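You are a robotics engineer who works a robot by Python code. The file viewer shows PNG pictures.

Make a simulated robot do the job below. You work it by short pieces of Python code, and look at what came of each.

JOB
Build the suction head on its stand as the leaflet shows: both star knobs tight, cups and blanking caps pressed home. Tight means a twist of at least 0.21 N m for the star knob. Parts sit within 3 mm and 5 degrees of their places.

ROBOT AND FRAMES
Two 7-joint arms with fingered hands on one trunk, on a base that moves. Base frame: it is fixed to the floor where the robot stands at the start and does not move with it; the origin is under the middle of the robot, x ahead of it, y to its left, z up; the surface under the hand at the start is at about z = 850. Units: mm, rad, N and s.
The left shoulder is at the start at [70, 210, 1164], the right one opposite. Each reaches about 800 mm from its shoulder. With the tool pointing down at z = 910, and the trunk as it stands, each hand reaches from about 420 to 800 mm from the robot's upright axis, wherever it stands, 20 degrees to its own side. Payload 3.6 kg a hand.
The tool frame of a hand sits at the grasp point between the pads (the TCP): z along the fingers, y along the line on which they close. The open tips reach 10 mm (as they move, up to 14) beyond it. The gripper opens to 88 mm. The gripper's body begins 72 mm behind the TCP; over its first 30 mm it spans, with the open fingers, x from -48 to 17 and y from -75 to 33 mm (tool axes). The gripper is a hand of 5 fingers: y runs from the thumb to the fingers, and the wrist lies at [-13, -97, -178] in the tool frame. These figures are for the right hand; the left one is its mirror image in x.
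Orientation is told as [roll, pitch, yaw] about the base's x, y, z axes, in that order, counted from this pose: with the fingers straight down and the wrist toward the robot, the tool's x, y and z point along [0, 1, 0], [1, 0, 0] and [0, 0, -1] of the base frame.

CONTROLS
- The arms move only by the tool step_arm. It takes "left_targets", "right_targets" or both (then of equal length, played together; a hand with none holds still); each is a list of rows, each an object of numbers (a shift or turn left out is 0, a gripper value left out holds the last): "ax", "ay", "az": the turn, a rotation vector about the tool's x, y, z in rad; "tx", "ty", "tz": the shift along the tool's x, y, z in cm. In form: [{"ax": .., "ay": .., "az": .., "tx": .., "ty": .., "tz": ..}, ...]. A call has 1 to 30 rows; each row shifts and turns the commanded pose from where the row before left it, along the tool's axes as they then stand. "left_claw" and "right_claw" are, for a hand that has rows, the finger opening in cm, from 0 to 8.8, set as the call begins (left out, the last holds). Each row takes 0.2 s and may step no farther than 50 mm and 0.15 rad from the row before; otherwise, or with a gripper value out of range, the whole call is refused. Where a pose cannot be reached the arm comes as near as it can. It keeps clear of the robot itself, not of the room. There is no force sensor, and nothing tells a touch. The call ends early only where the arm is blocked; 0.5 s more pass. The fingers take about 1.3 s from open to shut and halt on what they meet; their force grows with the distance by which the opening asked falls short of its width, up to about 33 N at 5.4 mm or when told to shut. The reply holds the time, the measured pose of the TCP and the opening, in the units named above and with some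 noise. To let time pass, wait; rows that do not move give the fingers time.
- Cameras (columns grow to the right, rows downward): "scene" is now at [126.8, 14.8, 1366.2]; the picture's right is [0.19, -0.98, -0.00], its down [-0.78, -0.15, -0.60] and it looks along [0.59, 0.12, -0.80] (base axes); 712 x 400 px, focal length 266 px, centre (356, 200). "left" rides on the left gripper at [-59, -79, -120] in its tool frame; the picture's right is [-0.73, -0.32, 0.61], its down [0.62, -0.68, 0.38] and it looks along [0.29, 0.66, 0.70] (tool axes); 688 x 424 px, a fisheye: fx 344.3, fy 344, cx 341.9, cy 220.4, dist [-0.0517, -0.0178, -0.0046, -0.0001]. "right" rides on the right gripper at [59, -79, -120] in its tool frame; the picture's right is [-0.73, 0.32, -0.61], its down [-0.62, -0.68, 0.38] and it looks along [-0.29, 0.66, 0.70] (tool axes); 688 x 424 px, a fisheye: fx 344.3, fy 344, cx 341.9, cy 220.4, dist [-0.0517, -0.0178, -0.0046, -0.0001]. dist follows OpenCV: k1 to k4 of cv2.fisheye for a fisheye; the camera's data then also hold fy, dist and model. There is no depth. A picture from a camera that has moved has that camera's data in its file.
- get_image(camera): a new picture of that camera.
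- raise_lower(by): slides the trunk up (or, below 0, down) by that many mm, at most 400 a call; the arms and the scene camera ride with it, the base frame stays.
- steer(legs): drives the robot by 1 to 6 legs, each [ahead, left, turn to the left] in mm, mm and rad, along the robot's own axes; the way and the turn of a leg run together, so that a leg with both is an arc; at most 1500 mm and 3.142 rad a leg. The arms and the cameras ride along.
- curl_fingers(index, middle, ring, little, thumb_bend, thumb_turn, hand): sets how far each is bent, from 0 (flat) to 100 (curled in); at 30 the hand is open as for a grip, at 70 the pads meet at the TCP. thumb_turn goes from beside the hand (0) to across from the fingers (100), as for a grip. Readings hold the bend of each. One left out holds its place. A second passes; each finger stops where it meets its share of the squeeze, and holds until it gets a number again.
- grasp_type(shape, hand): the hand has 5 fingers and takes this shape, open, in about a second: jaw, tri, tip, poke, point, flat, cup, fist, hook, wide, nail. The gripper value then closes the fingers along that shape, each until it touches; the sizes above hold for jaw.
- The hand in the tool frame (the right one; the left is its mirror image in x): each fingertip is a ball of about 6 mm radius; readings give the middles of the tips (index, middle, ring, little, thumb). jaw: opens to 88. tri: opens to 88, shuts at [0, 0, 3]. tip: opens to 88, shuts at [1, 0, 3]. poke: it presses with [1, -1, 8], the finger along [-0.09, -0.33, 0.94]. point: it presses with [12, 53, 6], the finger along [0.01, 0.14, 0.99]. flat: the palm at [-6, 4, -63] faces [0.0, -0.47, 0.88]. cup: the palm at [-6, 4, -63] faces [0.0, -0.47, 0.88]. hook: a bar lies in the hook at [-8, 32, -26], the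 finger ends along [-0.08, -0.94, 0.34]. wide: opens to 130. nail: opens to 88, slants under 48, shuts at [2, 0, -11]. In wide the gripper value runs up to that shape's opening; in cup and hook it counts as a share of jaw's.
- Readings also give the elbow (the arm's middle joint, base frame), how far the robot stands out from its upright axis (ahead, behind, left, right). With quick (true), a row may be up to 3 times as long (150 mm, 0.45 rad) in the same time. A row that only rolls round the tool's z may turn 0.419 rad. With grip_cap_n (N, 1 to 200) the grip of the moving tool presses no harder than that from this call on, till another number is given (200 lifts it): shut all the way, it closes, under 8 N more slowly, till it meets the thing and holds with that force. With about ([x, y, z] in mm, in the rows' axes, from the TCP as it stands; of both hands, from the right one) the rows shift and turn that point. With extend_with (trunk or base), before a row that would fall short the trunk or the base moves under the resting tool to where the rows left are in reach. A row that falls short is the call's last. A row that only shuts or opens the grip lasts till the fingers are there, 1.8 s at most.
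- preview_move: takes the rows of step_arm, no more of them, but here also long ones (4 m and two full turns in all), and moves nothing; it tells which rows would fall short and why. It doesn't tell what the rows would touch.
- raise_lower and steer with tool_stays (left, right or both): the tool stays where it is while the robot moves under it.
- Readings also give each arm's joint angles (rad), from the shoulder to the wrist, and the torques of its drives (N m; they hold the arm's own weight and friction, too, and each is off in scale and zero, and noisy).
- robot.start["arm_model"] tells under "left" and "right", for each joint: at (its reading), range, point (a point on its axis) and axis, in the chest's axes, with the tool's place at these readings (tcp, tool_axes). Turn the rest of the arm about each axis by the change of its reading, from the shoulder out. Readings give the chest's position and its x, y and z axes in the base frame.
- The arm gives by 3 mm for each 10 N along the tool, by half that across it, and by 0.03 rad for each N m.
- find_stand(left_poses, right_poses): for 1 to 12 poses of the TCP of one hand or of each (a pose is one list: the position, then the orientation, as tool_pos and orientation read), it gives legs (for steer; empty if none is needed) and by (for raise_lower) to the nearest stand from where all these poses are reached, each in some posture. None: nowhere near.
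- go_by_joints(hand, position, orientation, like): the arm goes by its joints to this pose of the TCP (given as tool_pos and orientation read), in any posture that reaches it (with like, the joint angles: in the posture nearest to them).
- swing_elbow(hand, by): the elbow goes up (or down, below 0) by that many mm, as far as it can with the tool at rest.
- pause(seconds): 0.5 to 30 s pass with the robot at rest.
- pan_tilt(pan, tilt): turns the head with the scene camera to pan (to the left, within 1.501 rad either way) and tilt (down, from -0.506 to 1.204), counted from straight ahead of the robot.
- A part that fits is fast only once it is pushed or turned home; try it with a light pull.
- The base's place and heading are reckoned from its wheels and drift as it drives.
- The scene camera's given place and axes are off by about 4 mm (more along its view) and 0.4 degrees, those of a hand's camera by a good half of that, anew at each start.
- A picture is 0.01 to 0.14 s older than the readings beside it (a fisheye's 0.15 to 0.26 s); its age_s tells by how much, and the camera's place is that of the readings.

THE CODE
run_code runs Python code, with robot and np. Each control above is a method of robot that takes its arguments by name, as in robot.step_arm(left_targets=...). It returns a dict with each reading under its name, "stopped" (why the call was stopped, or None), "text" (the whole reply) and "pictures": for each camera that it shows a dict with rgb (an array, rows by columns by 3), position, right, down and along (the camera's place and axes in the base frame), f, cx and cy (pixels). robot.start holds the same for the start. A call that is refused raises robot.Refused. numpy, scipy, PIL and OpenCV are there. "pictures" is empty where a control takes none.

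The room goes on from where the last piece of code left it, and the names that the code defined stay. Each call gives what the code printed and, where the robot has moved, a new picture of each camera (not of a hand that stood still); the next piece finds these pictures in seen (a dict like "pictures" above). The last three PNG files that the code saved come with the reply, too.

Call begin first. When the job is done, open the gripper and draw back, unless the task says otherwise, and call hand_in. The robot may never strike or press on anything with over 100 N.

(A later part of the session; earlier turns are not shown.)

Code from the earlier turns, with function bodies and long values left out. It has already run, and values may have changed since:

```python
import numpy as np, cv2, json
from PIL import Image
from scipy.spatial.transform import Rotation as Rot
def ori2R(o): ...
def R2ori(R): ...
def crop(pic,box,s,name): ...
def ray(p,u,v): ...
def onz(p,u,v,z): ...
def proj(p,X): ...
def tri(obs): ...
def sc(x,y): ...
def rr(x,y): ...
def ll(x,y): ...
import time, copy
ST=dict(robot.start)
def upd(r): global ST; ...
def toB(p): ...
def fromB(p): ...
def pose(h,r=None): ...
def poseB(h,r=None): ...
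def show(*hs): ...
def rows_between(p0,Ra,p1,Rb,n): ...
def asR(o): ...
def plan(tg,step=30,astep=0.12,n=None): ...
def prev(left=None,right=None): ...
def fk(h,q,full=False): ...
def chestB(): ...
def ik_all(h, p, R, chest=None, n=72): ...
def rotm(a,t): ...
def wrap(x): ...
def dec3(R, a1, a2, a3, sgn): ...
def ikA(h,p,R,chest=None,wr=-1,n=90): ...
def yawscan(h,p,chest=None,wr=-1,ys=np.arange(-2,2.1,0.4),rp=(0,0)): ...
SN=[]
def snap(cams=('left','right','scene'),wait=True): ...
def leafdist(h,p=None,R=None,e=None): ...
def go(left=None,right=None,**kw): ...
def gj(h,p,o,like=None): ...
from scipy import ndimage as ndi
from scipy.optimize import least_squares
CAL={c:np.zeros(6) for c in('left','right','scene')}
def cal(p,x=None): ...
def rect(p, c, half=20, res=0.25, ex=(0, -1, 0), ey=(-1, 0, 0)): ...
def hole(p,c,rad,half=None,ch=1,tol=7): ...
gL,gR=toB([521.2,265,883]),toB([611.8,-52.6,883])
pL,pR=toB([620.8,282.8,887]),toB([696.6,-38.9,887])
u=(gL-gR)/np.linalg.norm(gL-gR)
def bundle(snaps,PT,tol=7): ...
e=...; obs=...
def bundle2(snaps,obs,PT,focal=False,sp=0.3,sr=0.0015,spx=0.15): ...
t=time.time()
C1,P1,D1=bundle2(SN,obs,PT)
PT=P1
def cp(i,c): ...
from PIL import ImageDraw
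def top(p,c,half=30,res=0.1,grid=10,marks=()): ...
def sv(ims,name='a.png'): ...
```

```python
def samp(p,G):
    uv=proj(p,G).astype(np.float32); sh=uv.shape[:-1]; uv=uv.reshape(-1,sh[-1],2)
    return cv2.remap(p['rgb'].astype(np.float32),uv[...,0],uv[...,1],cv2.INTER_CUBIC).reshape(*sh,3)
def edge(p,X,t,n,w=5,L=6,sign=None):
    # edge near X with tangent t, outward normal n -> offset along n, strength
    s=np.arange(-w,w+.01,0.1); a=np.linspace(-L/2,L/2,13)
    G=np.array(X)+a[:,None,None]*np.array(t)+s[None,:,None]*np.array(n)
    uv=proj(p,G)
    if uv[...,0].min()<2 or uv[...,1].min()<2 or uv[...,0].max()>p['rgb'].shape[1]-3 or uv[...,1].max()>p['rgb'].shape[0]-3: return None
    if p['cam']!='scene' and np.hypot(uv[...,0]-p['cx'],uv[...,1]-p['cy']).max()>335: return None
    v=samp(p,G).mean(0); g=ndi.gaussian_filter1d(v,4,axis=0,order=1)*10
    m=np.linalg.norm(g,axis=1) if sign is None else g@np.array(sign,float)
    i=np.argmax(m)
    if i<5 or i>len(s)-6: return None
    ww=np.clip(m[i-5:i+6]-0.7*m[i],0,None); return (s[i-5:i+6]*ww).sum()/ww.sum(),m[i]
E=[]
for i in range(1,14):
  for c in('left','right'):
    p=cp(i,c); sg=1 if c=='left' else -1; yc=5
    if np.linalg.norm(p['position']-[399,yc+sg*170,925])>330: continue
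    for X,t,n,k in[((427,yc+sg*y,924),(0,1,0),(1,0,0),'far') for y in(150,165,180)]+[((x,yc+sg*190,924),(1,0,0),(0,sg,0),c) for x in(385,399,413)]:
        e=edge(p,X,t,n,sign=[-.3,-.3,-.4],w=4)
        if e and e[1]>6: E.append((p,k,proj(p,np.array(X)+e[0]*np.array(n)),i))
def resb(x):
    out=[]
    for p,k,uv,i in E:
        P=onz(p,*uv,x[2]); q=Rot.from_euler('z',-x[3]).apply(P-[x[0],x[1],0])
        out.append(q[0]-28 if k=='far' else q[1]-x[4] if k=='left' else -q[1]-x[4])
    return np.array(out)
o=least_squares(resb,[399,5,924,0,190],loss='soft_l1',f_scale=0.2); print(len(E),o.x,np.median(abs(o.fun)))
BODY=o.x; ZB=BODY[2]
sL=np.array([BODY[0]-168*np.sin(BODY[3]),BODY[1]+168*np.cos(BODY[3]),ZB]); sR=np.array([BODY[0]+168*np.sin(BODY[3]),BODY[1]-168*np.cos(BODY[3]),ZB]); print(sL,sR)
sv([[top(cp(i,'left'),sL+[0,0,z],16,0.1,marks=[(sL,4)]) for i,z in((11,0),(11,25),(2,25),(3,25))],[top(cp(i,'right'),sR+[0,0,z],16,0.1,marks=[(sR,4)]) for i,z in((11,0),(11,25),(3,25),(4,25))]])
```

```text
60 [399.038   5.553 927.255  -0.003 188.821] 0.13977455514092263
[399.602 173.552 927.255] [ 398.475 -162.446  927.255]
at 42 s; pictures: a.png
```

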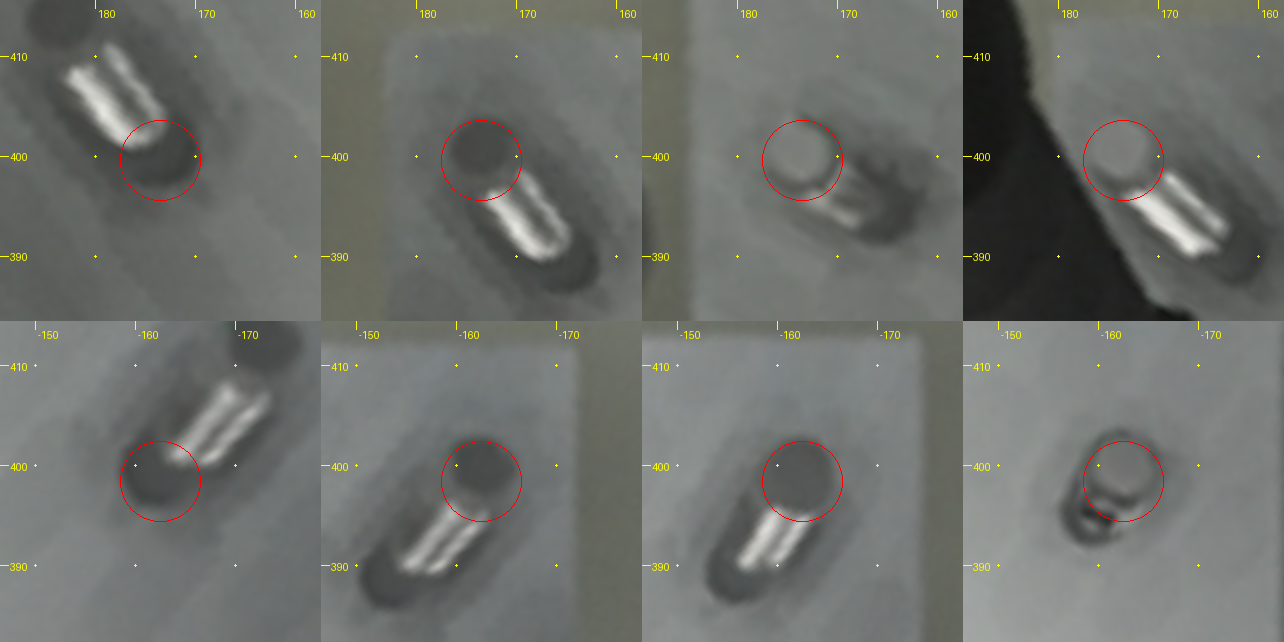

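```python
sL=np.array([400.3,173.7,952.5]); sR=np.array([399.3,-162.3,952.5])
Z=dict(tx=0)
def claw(left=None,right=None,n=1,**kw):
    a={}
    for h,v in(('left',left),('right',right)):
        if v is not None: a[h+'_targets']=[Z]*n; a[h+'_claw']=v/10
    return upd(robot.step_arm(**a,**kw))
upd(robot.grasp_type(shape='tip',hand='left')); upd(robot.grasp_type(shape='tri',hand='right'))
ims=[]
for w in(72,56):
    claw(w,w); print(w,ST['left_width'],ST['left_fingertips'],'\n',ST['right_width'],ST['right_fingertips']); show()
s=snap(('left','right'))
for h in('left','right'):
    p,R=poseB(h); im=Image.fromarray(s[h]['rgb']); d=ImageDraw.Draw(im); q=cal(s[h])
    for X in [[x,0,5] for x in(-20,-10,0,10,20)]+ST[h+'_fingertips']:
        u,v=proj(q,p+R@np.array(X)); d.ellipse([u-2,v-2,u+2,v+2],fill='red')
    ims.append(np.array(im))
sv(ims)
for i in range(6):
    r=upd(robot.step_arm(right_targets=[dict(tx=0.05)],left_targets=[dict(tx=0)])); print(poseB('right')[0].round(1),poseB('left')[0].round(1),ST['time_s'])
```

```text
72 74.2 [[0.2, 35.0, 5.1], [7.1, -2.6, -38.9], [21.4, -5.9, -46.8], [30.6, -7.3, -52.5], [-0.2, -39.1, 2.6]] 
 71.2 [[6.9, 41.4, 4.0], [-6.5, 40.7, 3.8], [-20.4, -6.0, -46.1], [-30.8, -6.5, -52.3], [0.2, -42.3, 2.2]]
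left B [574.5 136.2 950.5] [ 0.    -0.004  0.002] w 74.2 q [1.892, 0.49, -2.182, 1.503, 1.232, -0.817, 1.244] elb [ 274.  331. 1238.]
right B [ 578.1 -195.1  951.2] [0.001 0.001 0.005] w 71.2 q [1.871, 0.634, -2.149, 1.501, 1.246, -0.791, 1.086] elb [ 252. -373. 1224.]
56 55.8 [[-0.1, 33.4, 2.6], [7.1, -2.6, -38.9], [21.4, -5.9, -46.8], [30.6, -7.3, -52.5], [-0.1, -33.7, 3.8]] 
 54.8 [[7.1, 33.0, 2.6], [-7.1, 34.5, 2.3], [-20.4, -6.0, -46.1], [-30.8, -6.5, -52.3], [0.5, -32.7, 2.7]]
left B [574.5 136.2 950.5] [ 0.    -0.004  0.002] w 55.8 q [1.892, 0.49, -2.182, 1.503, 1.232, -0.817, 1.244] elb [ 274.  331. 1238.]
right B [ 578.1 -195.1  951.2] [0.001 0.001 0.005] w 54.8 q [1.871, 0.634, -2.149, 1.501, 1.246, -0.791, 1.086] elb [ 252. -373. 1224.]
[ 578.1 -195.1  951.2] [574.5 136.2 950.5] 47.7
[ 577.5 -195.3  950.5] [574.5 136.2 950.5] 48.4
[ 577.7 -194.7  950.6] [574.5 136.2 950.5] 48.8
[ 578.1 -194.5  950. ] [574.5 136.2 950.5] 49.2
[ 578.3 -194.4  950. ] [574.5 136.2 950.5] 49.4
[ 577.  -193.7  949.6] [574.5 136.2 950.5] 49.9
at 50 s; pictures: scene, right, left, a.png
```

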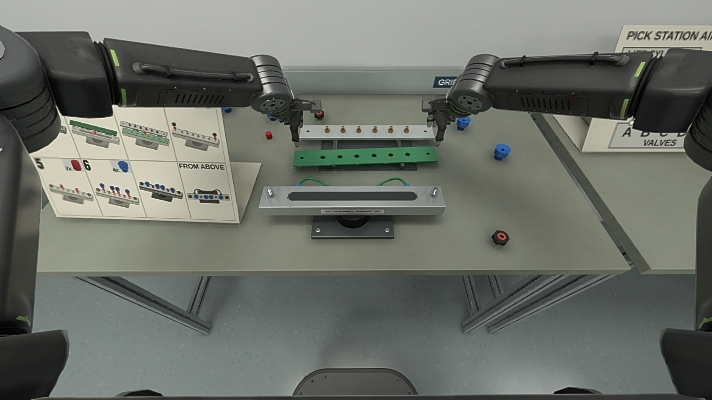

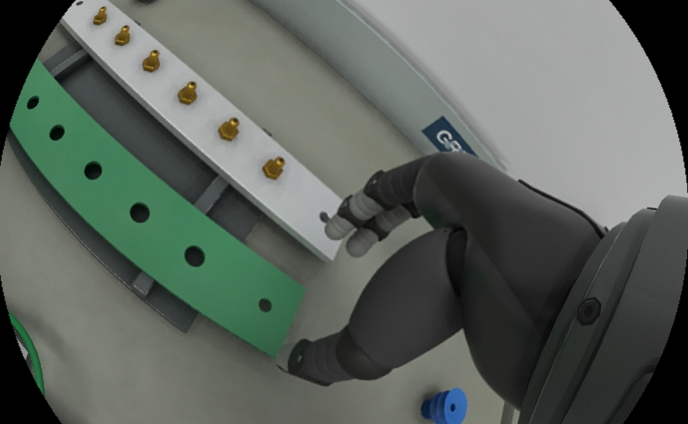

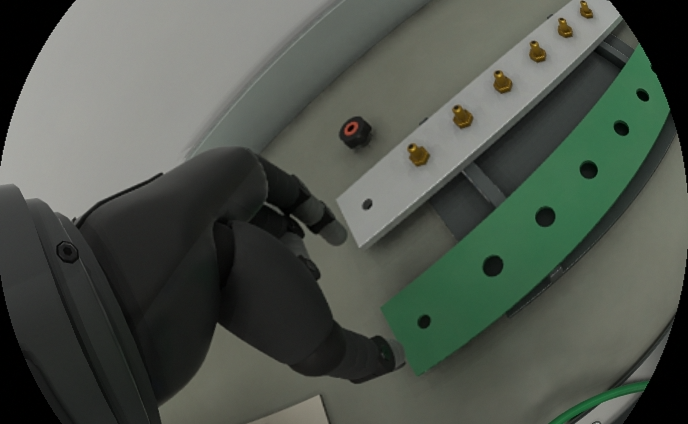

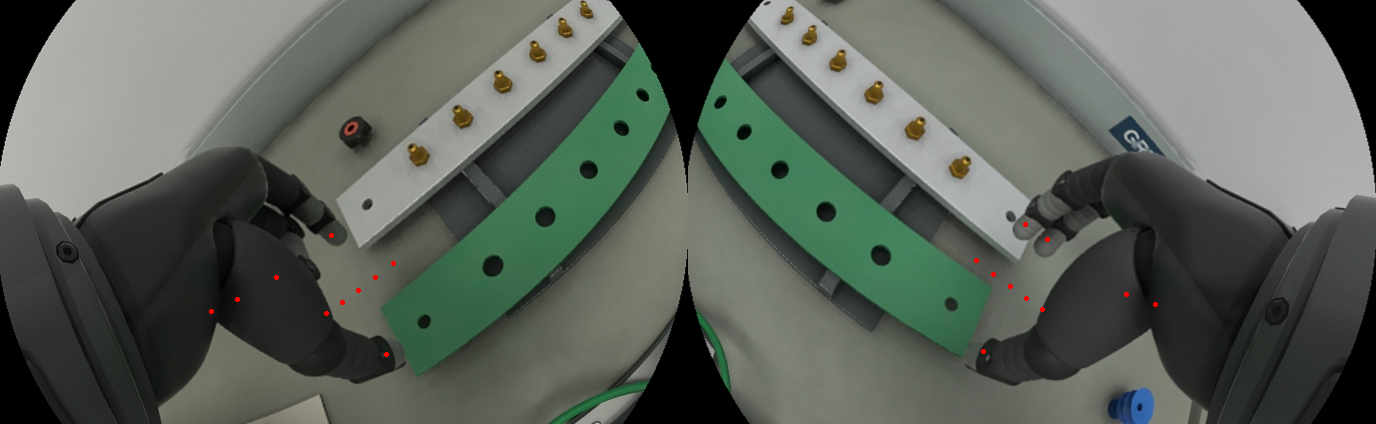

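```python
CMD={}
def sync(h,p=None,o=None,like=None):
    p0,R0_=poseB(h); p=p0 if p is None else np.array(p,float); R=R0_ if o is None else asR(o)
    r=gj(h,p,R,like=ST[h+'_joint angles'] if like is None else like); CMD[h]=(p,R); return r
def err(h):
    p,R=poseB(h); return p-CMD[h][0],Rot.from_matrix(R@CMD[h][1].T).as_rotvec()
def show(*hs):
    for h in hs or ('left','right'):
        p,R=poseB(h); e,a=err(h); print(h,p.round(1),R2ori(R).round(3),'err',e.round(1),(a*1e3).round(0),'w',ST[h+'_width'],'q',np.round(ST[h+'_joint angles'],2),'elb',toB(ST[h+'_elbow']).round(0))
def mv(left=None,right=None,step=30,astep=0.12,n=None,hold=0,**kw):
    P={};N=1
    for h,v in(('left',left),('right',right)):
        if v is None: continue
        p0,Ra=CMD[h]; p1=p0 if v[0] is None else np.array(v[0],float); Rb=Ra if v[1] is None else asR(v[1])
        P[h]=(p0,Ra,p1,Rb); N=max(N,int(np.ceil(np.linalg.norm(p1-p0)/step-1e-6)),int(np.ceil(Rot.from_matrix(Ra.T@Rb).magnitude()/astep-1e-6)))
    N=n or N; a={h+'_targets':rows_between(*P[h],N)+[Z]*hold for h in P}; N+=hold
    for i in range(0,N,30):
        r=upd(robot.step_arm(**{k:v[i:i+30] for k,v in a.items()},**kw))
        if r['stopped'] or not r['text'].startswith('time_s'): print('MSG',r['text'][:400]); break
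    for h in P:
        CMD[h]=P[h][2:]; e,an=err(h)
        if r['stopped'] or np.linalg.norm(e)>12 or np.linalg.norm(an)>0.08:
            print('!! off',h,e.round(1),an.round(3),[l for l in r['text'].split('\n') if ':' not in l[:30] or 'short' in l]); raise RuntimeError('off target')
    return r
def rel(left=None,right=None,**kw):
    return mv(**{h:(CMD[h][0]+np.array(v,float),None) for h,v in(('left',left),('right',right)) if v is not None},**kw)
upd(robot.grasp_type(shape='tri',hand='left'))
gL,gR=PT['gL'][0],PT['gR'][0]; gy=np.arctan2(gR[0]-gL[0],gL[1]-gR[1]); print(gL,gR,gy)
sync('left',gL+[0,0,80],[0,0,gy]); sync('right',gR+[0,0,80],[0,0,gy]); show()
claw(72,72)
mv(left=(gL+[0,0,50],None),right=(gR+[0,0,50],None),step=15); show(); print(leafdist('left'))
mv(left=(gL+[0,0,25],None),right=(gR+[0,0,25],None),step=10); show(); print(leafdist('left'))
print(ST['left_fingertips'],ST['right_fingertips'])
```

```text
[572.769 139.432 869.904] [ 587.169 -196.099  870.336] 0.04289089703379112
left [573.7 139.5 950.8] [0.    0.001 0.042] err [0.9 0.  0.9] [-0.  1. -1.] w 82.6 q [ 1.85  0.52 -2.11  1.5   1.19 -0.89  1.26] elb [ 272.  339. 1227.]
right [ 587.6 -195.8  950.5] [0.002 0.    0.044] err [0.4 0.3 0.2] [2. 0. 1.] w 56.3 q [ 1.81  0.64 -2.06  1.44  1.26 -0.8   0.97] elb [ 259. -376. 1212.]
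left [573.1 138.6 920.2] [0.    0.    0.045] err [ 0.4 -0.9  0.3] [0. 0. 2.] w 72.3 q [ 1.78  0.51 -2.12  1.49  1.13 -0.86  1.3 ] elb [ 276.  337. 1210.]
right [ 586.7 -195.3  922.4] [0.002 0.    0.042] err [-0.5  0.8  2.1] [ 2.  0. -1.] w 72.4 q [ 1.75  0.63 -2.06  1.43  1.2  -0.77  1.01] elb [ 260. -373. 1199.]
leaflet dist: forearm 107.0 hand 109.0
left [574.  140.5 893.3] [-0.001  0.001  0.042] err [ 1.2  1.1 -1.6] [-1.  1. -1.] w 72.3 q [ 1.73  0.5  -2.12  1.46  1.07 -0.83  1.33] elb [ 283.  335. 1196.]
right [ 587.1 -196.9  895.5] [0.002 0.    0.042] err [-0.1 -0.8  0.2] [ 2.  0. -1.] w 72.4 q [ 1.69  0.63 -2.07  1.41  1.15 -0.73  1.04] elb [ 266. -372. 1182.]
leaflet dist: forearm 97.0 hand 106.0
[[-7.5, 41.8, 3.2], [7.8, 42.4, 2.9], [21.5, -6.7, -46.1], [30.6, -7.3, -52.5], [0.0, -42.8, 3.0]] [[6.5, 41.1, 4.4], [-7.2, 42.7, 3.2], [-20.4, -6.0, -46.1], [-30.8, -6.5, -52.3], [-0.1, -42.6, 3.5]]
at 56 s; pictures: scene, right, left
```

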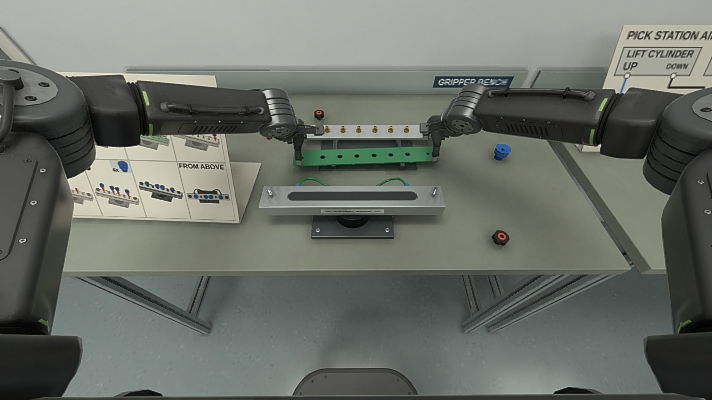

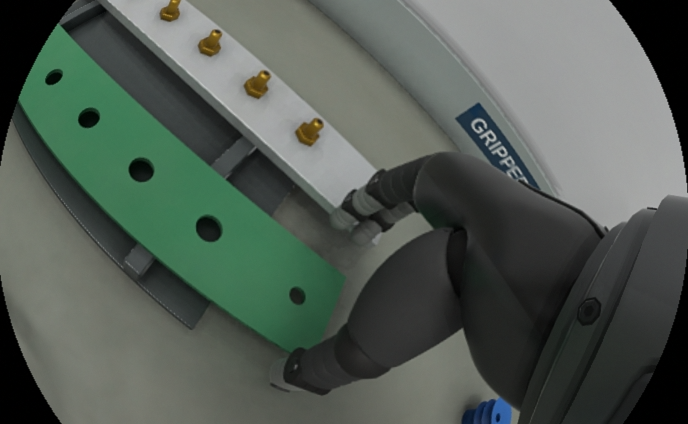

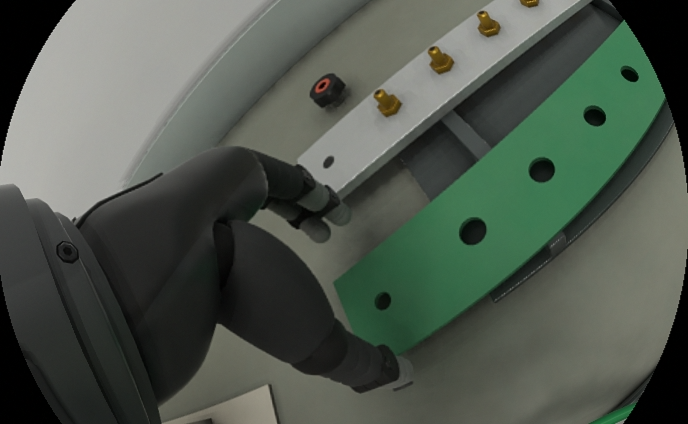

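```python
def chk(s,keys):
    for c,ks in keys.items():
        p=cal(s[c]); out=[]
        for k in ks:
            h=hole(p,PT[k][0],PT[k][1]); out.append((k,None if h is None else (h[0]-PT[k][0])[:2].round(2)))
        print(c,out)
s=snap(('left','right')); chk(s,{'left':['gL','g0','g1','g2'],'right':['gR','g5','g4','g3']})
mv(left=(gL+[0,0,0.5],None),right=(gR+[0,0,0],None),step=7); show(); print(leafdist('left'))
s=snap(('left','right')); chk(s,{'left':['gL','g0','g1','g2'],'right':['gR','g5','g4','g3']})
```

```text
left [('gL', array([-0.33,  1.32])), ('g0', array([-0.27,  1.25])), ('g1', array([-0.2 ,  1.15])), ('g2', array([-0.23,  1.17]))]
right [('gR', array([-1.07,  0.04])), ('g5', array([-1.15,  0.27])), ('g4', array([-1.2 ,  0.47])), ('g3', array([-1.23,  0.58]))]
left [574.6 139.2 869.9] [-0.001  0.001  0.042] err [ 1.9 -0.2 -0.5] [-1.  1. -1.] w 72.3 q [ 1.7   0.47 -2.16  1.44  1.04 -0.78  1.38] elb [ 284.  326. 1185.]
right [ 588.6 -196.7  870.6] [0.002 0.    0.042] err [ 1.4 -0.6  0.3] [ 2.  0. -1.] w 72.4 q [ 1.66  0.6  -2.09  1.37  1.12 -0.69  1.08] elb [ 269. -364. 1172.]
leaflet dist: forearm 92.0 hand 107.0
left [('gL', array([0.44, 1.84])), ('g0', array([0.49, 1.69])), ('g1', array([0.5 , 1.54])), ('g2', array([0.45, 1.49]))]
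right [('gR', array([ 0.34, -0.66])), ('g5', array([ 0.24, -0.16])), ('g4', array([0.2 , 0.12])), ('g3', array([0.18, 0.31]))]
at 58 s; pictures: scene, right, left
```

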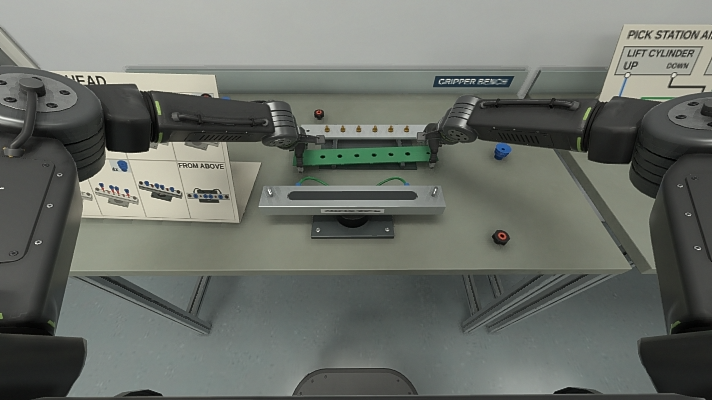

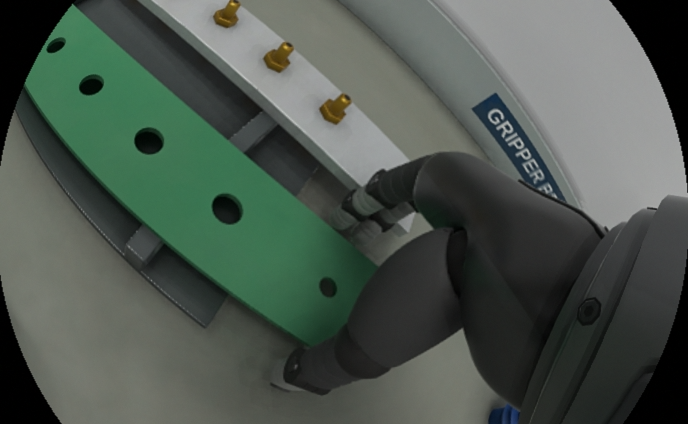

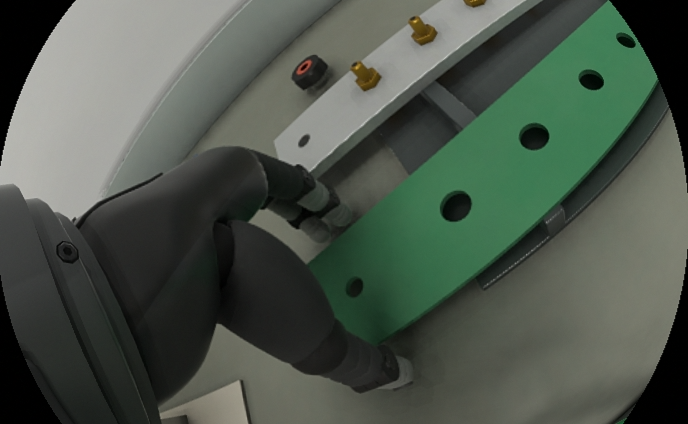

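```python
rel(left=(-1,0,0),right=(-1,0,0))
claw(0,0,grip_cap_n=12); show(); print(ST['left_fingertips'],ST['right_fingertips'])
rel(left=(0,0,15),right=(0,0,15),step=5); show()
```

```text
left [573.  139.4 868.9] [-0.001 -0.001  0.045] err [ 1.3 -0.  -1.5] [-1. -1.  2.] w 40.9 q [ 1.7   0.47 -2.16  1.44  1.04 -0.79  1.38] elb [ 284.  326. 1185.]
right [ 586.3 -196.5  868.9] [0.002 0.    0.042] err [ 0.1 -0.4 -1.4] [ 2.  0. -1.] w 41.2 q [ 1.66  0.6  -2.09  1.38  1.11 -0.69  1.08] elb [ 268. -366. 1170.]
[[-6.6, 27.3, 2.5], [7.7, 21.8, 1.5], [20.7, -6.9, -52.8], [29.5, -6.8, -57.5], [-0.6, -29.5, 2.4]] [[6.8, 26.4, 2.6], [-6.6, 20.6, 1.9], [-20.7, -5.8, -51.3], [-30.1, -5.5, -56.5], [0.1, -29.3, 3.1]]
left [573.2 138.4 885.6] [-0.001 -0.001  0.045] err [ 1.5 -1.   0.2] [-1. -1.  2.] w 40.6 q [ 1.74  0.48 -2.15  1.46  1.06 -0.81  1.36] elb [ 284.  331. 1193.]
right [ 586.1 -196.3  883.7] [0.003 0.    0.041] err [-0.  -0.2 -1.6] [ 3.  0. -2.] w 40.6 q [ 1.68  0.62 -2.08  1.4   1.13 -0.71  1.07] elb [ 263. -368. 1180.]
at 62 s; pictures: scene, right, left
```

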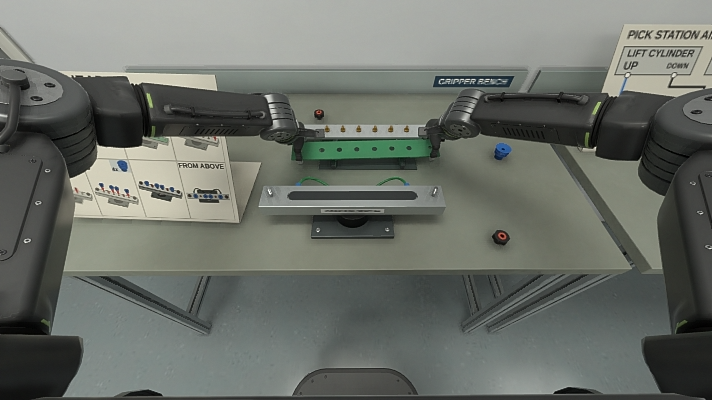

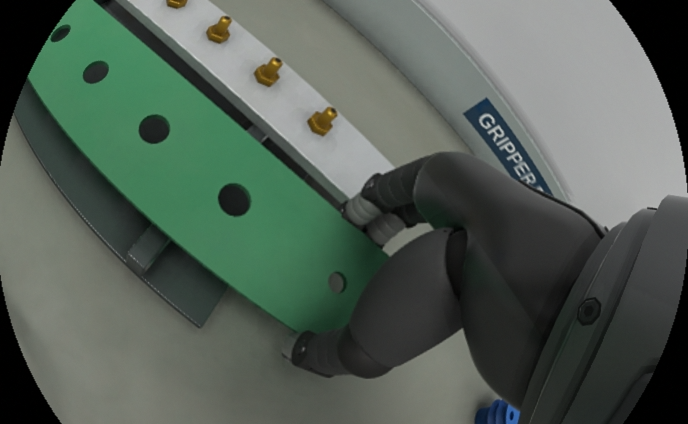

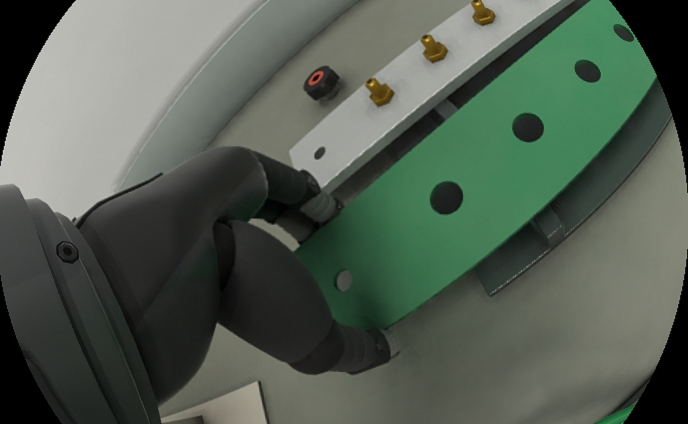

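```python
def imsamp(I,uv):
    return ndi.map_coordinates(I,[uv[...,1],uv[...,0]],order=1,mode='nearest')
def barpts(camloc,holes,t,ymin=-190,ymax=190):
    # part frame: x across, y along, z=0 top face. returns points + outward normals (towards non-material)
    P=[];N=[]
    for y in np.arange(-186,187,4.):
        for sx in(1,-1):
            P.append([28*sx,y,-t if (camloc[0]-28*sx)*sx>0 else 0]);N.append([sx,0,0])
    for x in np.arange(-24,25,3.):
        for sy in(1,-1):
            P.append([x,190*sy,-t if (camloc[1]-190*sy)*sy>0 else 0]);N.append([0,sy,0])
    for yh,r in holes:
        v=np.array([camloc[0],camloc[1]-yh]);v/=np.linalg.norm(v)
        for a in np.arange(0,6.28,0.26):
            d=np.array([np.cos(a),np.sin(a)])
            if abs(d@v)<0.45: continue
            P.append([r*d[0],yh+r*d[1],0 if d@v>0 else -t]);N.append([-d[0],-d[1],0])
    return np.array(P),np.array(N,float)
GH=[(168,4.6),(-168,4.6)]+[((2.5-i)*45.2,6.6) for i in range(6)]
def green(rgb):
    r=rgb.astype(float); return ndi.gaussian_filter((r[...,1]-(r[...,0]+r[...,2])/2)/(r[...,1]+12),0.5)
def fitbar(pics,x0,holes=GH,t=3.,feat=green,ws=(14,8,4,2.5,2.5),thr=0.04,rng=260,draw=None,fixed=()):
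    x=np.array(x0,float); Fs=[feat(p['rgb']) for p in pics]
    for w in ws:
        R=Rot.from_euler('xyz',x[3:]).as_matrix(); M=[]
        for p,I in zip(pics,Fs):
            P,N=barpts(R.T@(p['position']-x[:3]),holes,t); W=P@R.T+x[:3]
            T=np.cross(N,[0,0,1])@R.T
            uv=proj(p,W); tt=proj(p,W+T*0.5)-uv; n=np.c_[tt[:,1],-tt[:,0]]; n/=np.linalg.norm(n,axis=1)[:,None]
            n*=np.sign(((proj(p,W+N@R.T*0.5)-uv)*n).sum(1))[:,None]
            ok=(uv[:,0]>5)&(uv[:,1]>5)&(uv[:,0]<I.shape[1]-6)&(uv[:,1]<I.shape[0]-6)&(np.linalg.norm(W-p['position'],axis=1)<(rng if p['cam']!='scene' else 2000))
            if p['cam']!='scene': ok&=np.hypot(uv[:,0]-p['cx'],uv[:,1]-p['cy'])<330
            s=np.arange(-w,w+.01,0.1); v=imsamp(I,uv[:,None]+s[None,:,None]*n[:,None]); g=-ndi.gaussian_filter1d(v,6,axis=1,order=1,mode='nearest')*10
            i=g.argmax(1); ok&=(g.max(1)>thr)&(i>2)&(i<len(s)-3)
            M.append((p,P[ok],uv[ok]+s[i][ok,None]*n[ok],n[ok]))
        xs=x.copy()
        def res(x):
            R=Rot.from_euler('xyz',x[3:]).as_matrix()
            return np.concatenate([((proj(p,P@R.T+x[:3])-uv)*n).sum(1) for p,P,uv,n in M]+[(x-xs)*np.r_[1,1,1,100,100,100]*0.01]+[np.array([(x[k]-x0[k])*1e3 for k in fixed])])
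        o=least_squares(res,x,loss='cauchy',f_scale=max(0.4,w/8),x_scale=[1,1,1,.01,.01,.01]); x=o.x
    R=Rot.from_euler('xyz',x[3:]).as_matrix()
    if draw:
        ims=[]
        for p,P,uv,n in M:
            im=Image.fromarray(p['rgb']); d=ImageDraw.Draw(im)
            for u,v in proj(p,P@R.T+x[:3]): d.point([u,v],fill='red')
            ims.append(np.array(im))
        sv(ims,draw)
    return x,x[:3]+R@[0,168,0],x[:3]+R@[0,-168,0],(len(o.fun),np.median(abs(o.fun)).round(2))
# check on the resting gasket, to get the thickness
x0=np.r_[(gL+gR)/2,0,0,gy]
for t in(2,3,4): print(t,[fitbar([cal(SN[-1][c])],x0,t=t)[3] for c in('left','right')],fitbar([cal(SN[-1]['left'])],x0,t=t)[0])
s=snap()
x1=x0+[3,0,22,0,-0.15,0]
print(fitbar([cal(s['left']),cal(s['right'])],x1,draw='a.png'))
for c in('left','right'): print(fitbar([cal(s[c])],x1))
```

```text
2 [(146, np.float64(0.3)), (146, np.float64(0.32))] [579.18  -27.309 871.159  -0.01   -0.045   0.037]
3 [(163, np.float64(0.41)), (165, np.float64(0.3))] [578.337 -26.083 873.157  -0.014  -0.005   0.034]
4 [(166, np.float64(0.31)), (172, np.float64(0.25))] [578.58  -26.439 873.326  -0.012   0.011   0.035]
(array([579.386, -28.346, 892.352,   0.   ,  -0.196,   0.034]), array([573.629, 139.555, 892.433]), array([ 585.144, -196.248,  892.271]), (333, np.float64(0.39)))
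(array([578.48 , -27.898, 893.135,  -0.004,  -0.191,   0.028]), array([573.869, 140.037, 892.408]), array([ 583.091, -195.833,  893.861]), (166, np.float64(0.31)))
(array([579.144, -28.678, 892.623,   0.005,  -0.201,   0.037]), array([572.727, 139.197, 893.501]), array([ 585.562, -196.553,  891.745]), (171, np.float64(0.29)))
at 63 s; pictures: scene, a.png
```

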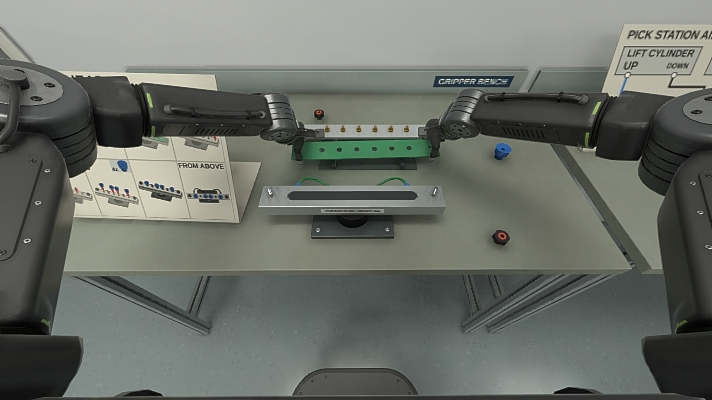

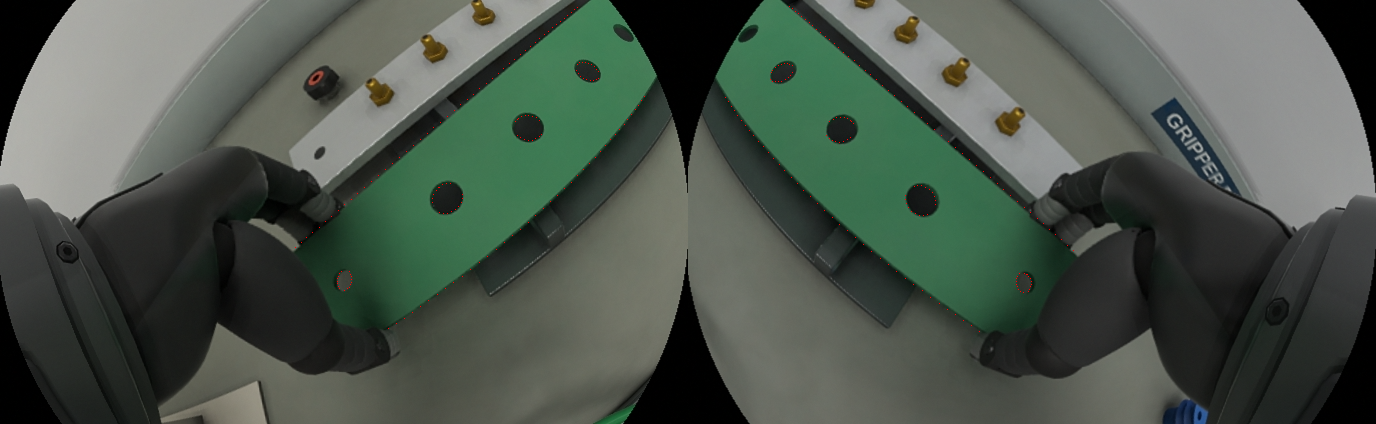

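```python
print(ikA('right',(399,-162,950),[0,0.2,0]),ikA('left',(399,173,950),[0,0.2,0]))
def rigid(xa,xb):
    Ra=Rot.from_euler('xyz',xa[3:]).as_matrix();Rb=Rot.from_euler('xyz',xb[3:]).as_matrix(); D=Rb@Ra.T
    return {h:(D@(CMD[h][0]-xa[:3])+xb[:3],D@CMD[h][1]) for h in('left','right')}
XG=np.array([579.386,-28.346,892.352,0,-0.196,0.034])
xb=XG+[0,0,105,0,0,0]; mv(**rigid(XG,xb),step=15); XG=xb; show()
sy=np.arctan2(sR[0]-sL[0],sL[1]-sR[1]); sC=(sL+sR)/2
xb=np.r_[sC+[0,0,42],0,0,sy]; mv(**rigid(XG,xb),step=12); XG=xb; show()
s=snap()
print(fitbar([cal(s['left']),cal(s['right'])],XG,draw='a.png'))
for c in('left','right'): print(fitbar([cal(s[c])],XG))
```

```text
(np.float64(0.35115715359586286), array([ 2.057,  0.796, -2.214,  2.136,  1.233, -1.045,  1.423]), array([ 215.762, -414.865, 1255.49 ])) (np.float64(0.34718897282522265), array([ 2.033,  0.859, -2.186,  2.144,  1.221, -1.067,  1.372]), array([ 205.889,  425.406, 1245.564]))
left [572.6 139.  990.9] [-0.001 -0.001  0.045] err [ 0.9 -0.4  0.5] [-1. -1.  2.] w 40.9 q [ 1.91  0.53 -2.07  1.51  1.27 -0.95  1.19] elb [ 267.  344. 1242.]
right [ 586.3 -196.5  989.6] [0.003 0.    0.041] err [ 0.1 -0.4 -0.7] [ 3.  0. -2.] w 40.5 q [ 1.87  0.66 -2.02  1.45  1.33 -0.87  0.91] elb [ 252. -377. 1228.]
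left [397.1 174.2 988.8] [-0.001  0.193  0.007] err [0.1 0.6 0.7] [-3. -3.  1.] w 40.9 q [ 2.1   0.89 -2.12  2.16  1.32 -1.14  1.32] elb [ 194.  432. 1257.]
right [ 401.6 -160.1  987.1] [0.003 0.194 0.007] err [ 2.6  2.1 -0.3] [ 1. -2.  1.] w 39.0 q [ 2.04  0.85 -2.06  2.14  1.31 -1.17  1.33] elb [ 204. -427. 1252.]
(array([400.613,   7.205, 996.111,  -0.004,   0.043,   0.002]), array([400.327, 175.204, 995.502]), array([ 400.899, -160.794,  996.719]), (328, np.float64(0.4)))
(array([401.256,   6.936, 995.487,  -0.002,   0.039,   0.006]), array([400.209, 174.933, 995.208]), array([ 402.303, -161.06 ,  995.767]), (162, np.float64(0.12)))
(array([400.192,   7.167, 996.395,  -0.   ,   0.041,   0.006]), array([399.209, 175.164, 996.36 ]), array([ 401.174, -160.83 ,  996.431]), (173, np.float64(0.19)))
at 70 s; pictures: scene, right, left, a.png
```

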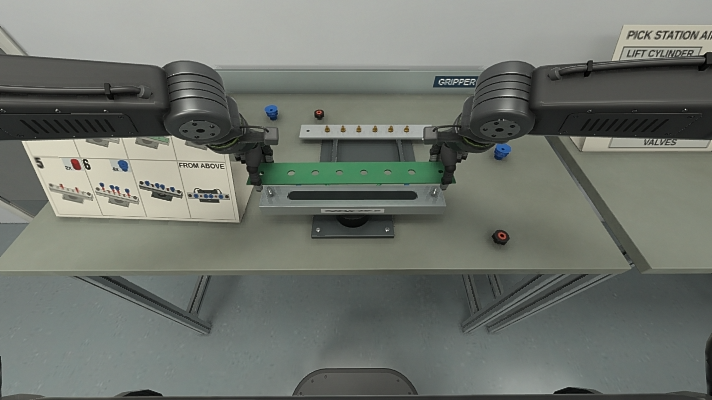

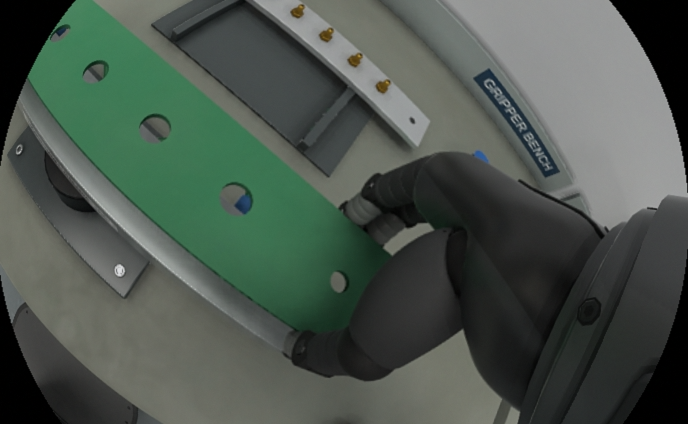

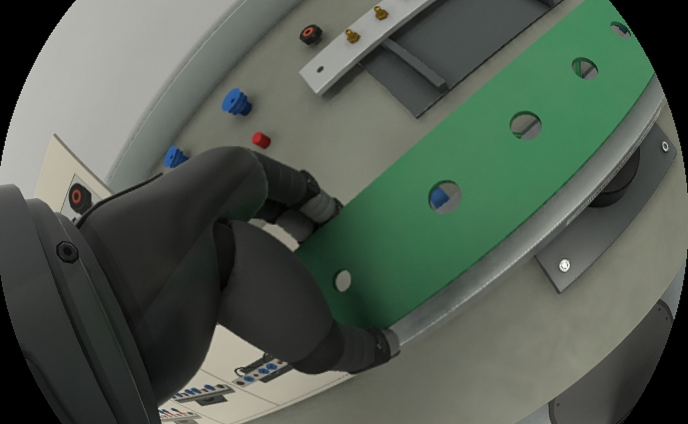

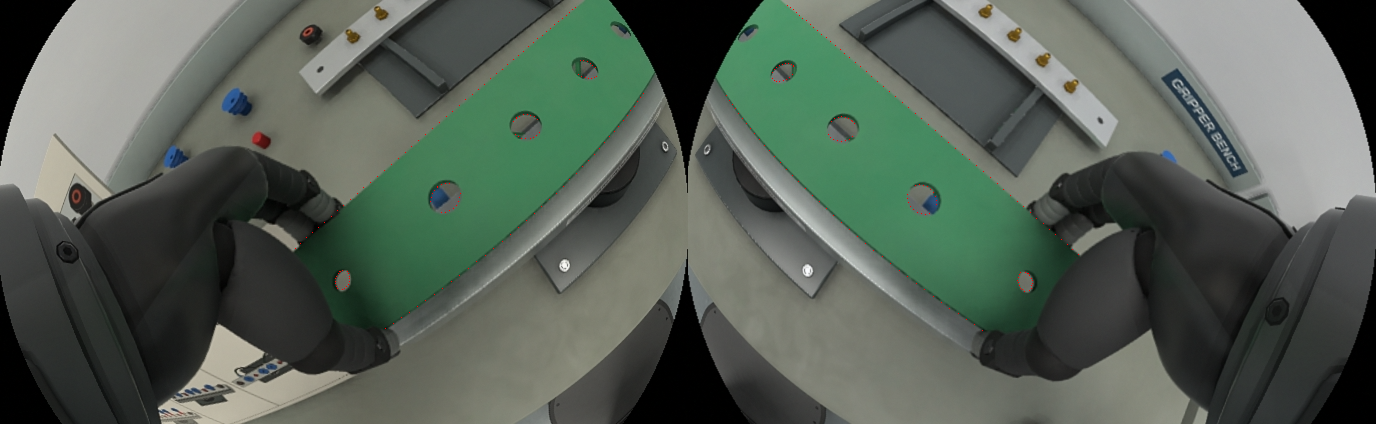

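```python
def screw(p,c,tol=6):
    q=dict(p); q['rgb']=255-p['rgb']; 
    uv=proj(p,c)
    if not(12<uv[0]<p['rgb'].shape[1]-12 and 12<uv[1]<p['rgb'].shape[0]-12) or (p['cam']!='scene' and np.hypot(uv[0]-p['cx'],uv[1]-p['cy'])>332): return None
    im,G=rect(p,c,13); g=im[...,1].astype(float); bg=np.median(g); hi=np.percentile(g,98)
    if hi-bg<40: return None
    lab,n=ndi.label(ndi.binary_closing(g>bg+0.3*(hi-bg),iterations=4))
    for i in range(1,n+1):
        m=ndi.binary_fill_holes(lab==i); r=np.sqrt(m.sum()/np.pi)*0.25
        if 3.8<r<6.5:
            X=G[m].mean(0); ev=np.linalg.eigvalsh(np.cov(G[m].T))[1:]
            if ev[1]/ev[0]<1.5 and np.linalg.norm(X-c)<tol: return X,r
LM={}
for k,c in(('scR',(353,-68,862)),('scL',(353,79,862))):
    c=np.array(c,float)
    for it in range(2):
        ob=[]
        for (i,cn) in D1:
            if cn=='scene':continue
            p=cp(i,cn); h=screw(p,c,8)
            if h: ob.append((p,*proj(p,h[0])))
        c,e=tri(ob)
    print(k,c,len(ob),np.abs(e).mean()); LM[k]=c
xb=np.r_[sC+[0,0,8],0,0,sy]; XG=np.array([400.9,7.1,996,0,0.04,0.005])
mv(**rigid(XG,xb),step=8); XG=xb; show()
def look(x0,**kw):
    s=snap(('left','right')); out={}
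    for c in('left','right'):
        p=cal(s[c]); f=fitbar([p],x0,**kw); H=f[1] if c=='left' else f[2]; S=sL if c=='left' else sR
        lm={k:(screw(p,X)[0]-X)[:2].round(2) for k,X in LM.items() if screw(p,X)}
        print(c,'hole-stud',(H-S).round(2),'ang',f[0][3:],f[3],'screws',lm); out[c]=(p,H,f[0])
    sv([[top(out[c][0],S,14,0.06,grid=5,marks=[(S,3)]) for c,S in(('left',sL),('right',sR))]])
    return out
o=look(XG)
```

```text
scR [354.678 -69.144 864.871] 18 0.16666666666666666
scL [355.163  80.93  864.304] 13 0.2153846153846154
left [398.4 172.6 953.3] [-0.002  0.159 -0.003] err [0.8 0.3 0.9] [-4.  3. -1.] w 40.6 q [ 2.02  0.88 -2.17  2.18  1.16 -1.08  1.41] elb [ 204.  429. 1242.]
right [ 396.5 -162.6  951.7] [-0.     0.156  0.003] err [-0.4  1.  -0.1] [-2.  0.  5.] w 39.0 q [ 1.96  0.87 -2.1   2.18  1.14 -1.13  1.43] elb [ 209. -428. 1233.]
left hole-stud [-1.09 -0.43  7.98] ang [ 0.006  0.021 -0.005] (164, np.float64(0.2)) screws {'scL': array([-1.07, -0.12])}
right hole-stud [-1.69 -0.5   8.63] ang [ 0.001  0.024 -0.006] (167, np.float64(0.19)) screws {'scR': array([-0.49,  0.21])}
at 72 s; pictures: scene, right, left, a.png
```

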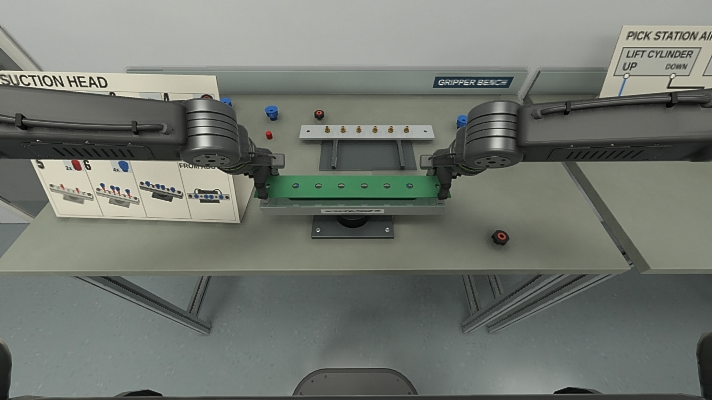

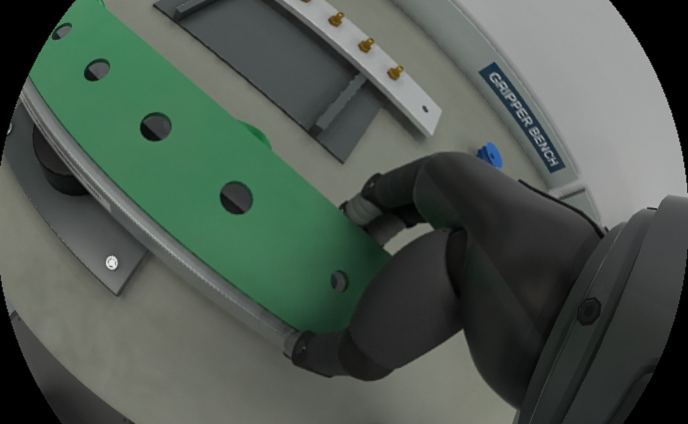

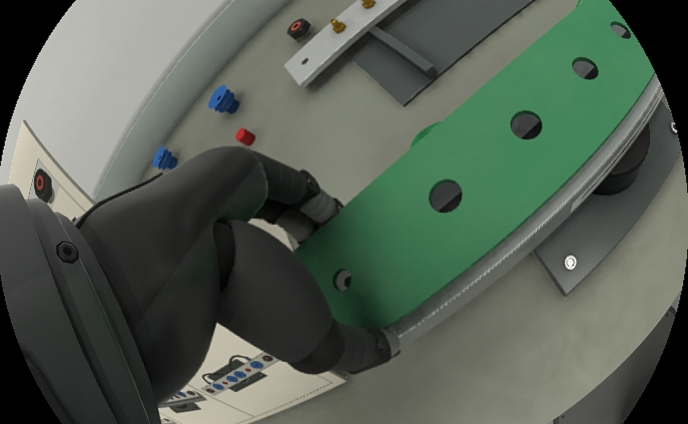

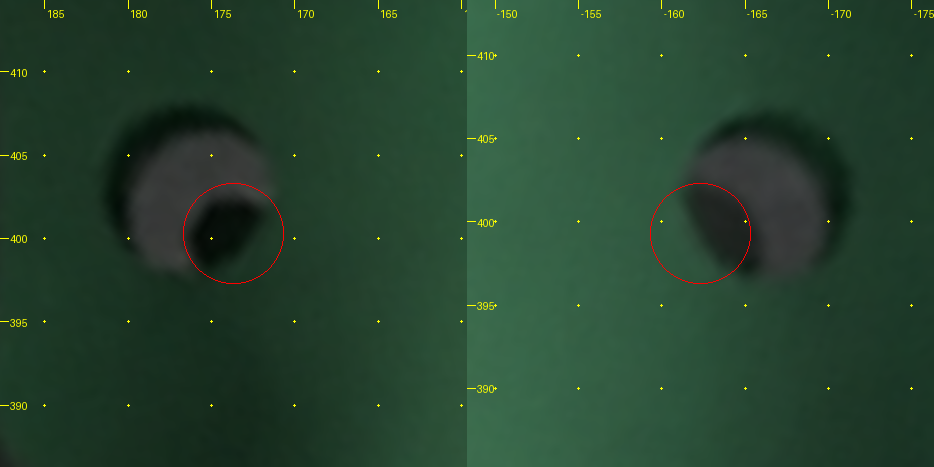

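```python
rel(left=(0.2,0,-3),right=(1.3,0,-3.5),step=2); show(); XG[2]-=3
o=look(XG)
```

```text
left [396.6 171.6 951.5] [-0.002  0.159 -0.003] err [-1.2 -0.6  2.1] [-4.  3. -1.] w 40.6 q [ 2.02  0.88 -2.17  2.18  1.15 -1.08  1.42] elb [ 200.  430. 1247.]
right [ 398.4 -163.7  948.7] [-0.     0.156  0.003] err [ 0.2 -0.1  0.4] [-2.  0.  5.] w 39.0 q [ 1.95  0.86 -2.1   2.18  1.13 -1.12  1.44] elb [ 208. -427. 1231.]
left hole-stud [-0.34  0.45  5.95] ang [ 0.004  0.022 -0.004] (161, np.float64(0.2)) screws {'scL': array([-0.37,  0.43])}
right hole-stud [-1.74 -1.4   5.58] ang [ 0.002  0.023 -0.006] (165, np.float64(0.2)) screws {'scR': array([-1.11, -0.86])}
at 73 s; pictures: scene, a.png
```

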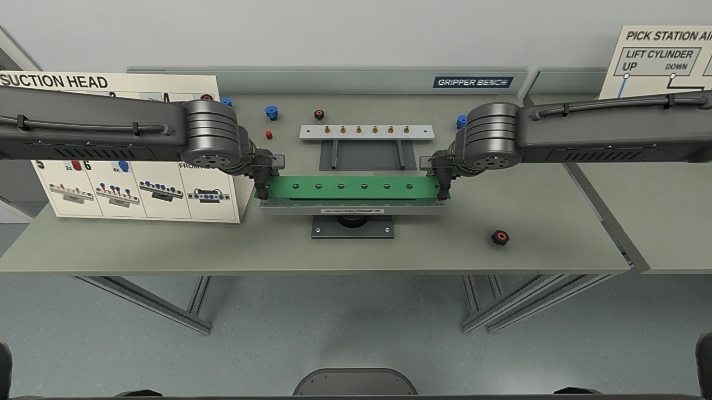

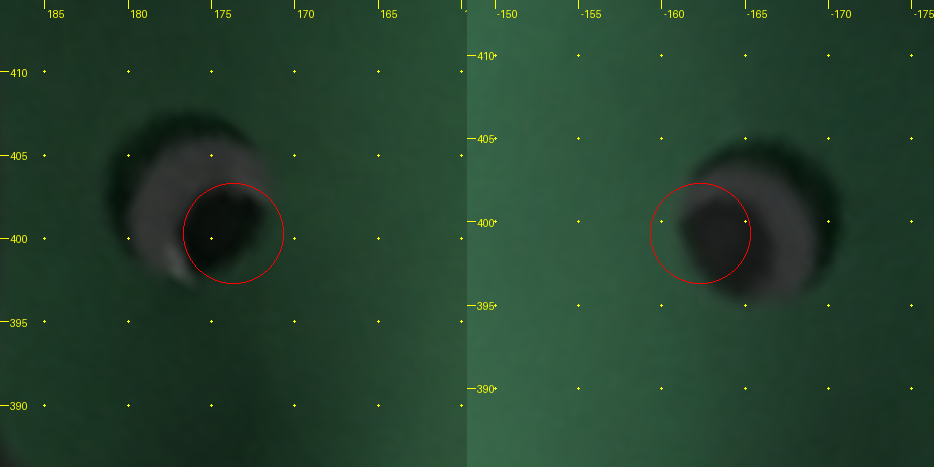

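```python
rel(left=(0,0,-11),right=(0.6,0,-10),step=2.5); show(); XG[2]-=10
o=look(XG)
```

```text
left [396.9 171.3 941.2] [-0.001  0.156 -0.006] err [-1.  -1.   2.8] [-3.  0. -4.] w 40.6 q [ 1.99  0.87 -2.18  2.18  1.11 -1.07  1.43] elb [ 205.  427. 1240.]
right [ 397.8 -163.1  940.3] [0.002 0.154 0.003] err [-1.   0.5  2. ] [ 0. -2.  5.] w 39.2 q [ 1.95  0.85 -2.13  2.17  1.1  -1.1   1.46] elb [ 213. -427. 1230.]
left hole-stud [-0.74  0.02 -5.19] ang [-0.004  0.014 -0.002] (157, np.float64(0.11)) screws {'scL': array([-0.81, -0.03])}
right hole-stud [-1.02 -0.66 -2.42] ang [ 0.     0.008 -0.002] (158, np.float64(0.18)) screws {'scR': array([-0.99, -0.25])}
at 75 s; pictures: scene, right, left, a.png
```

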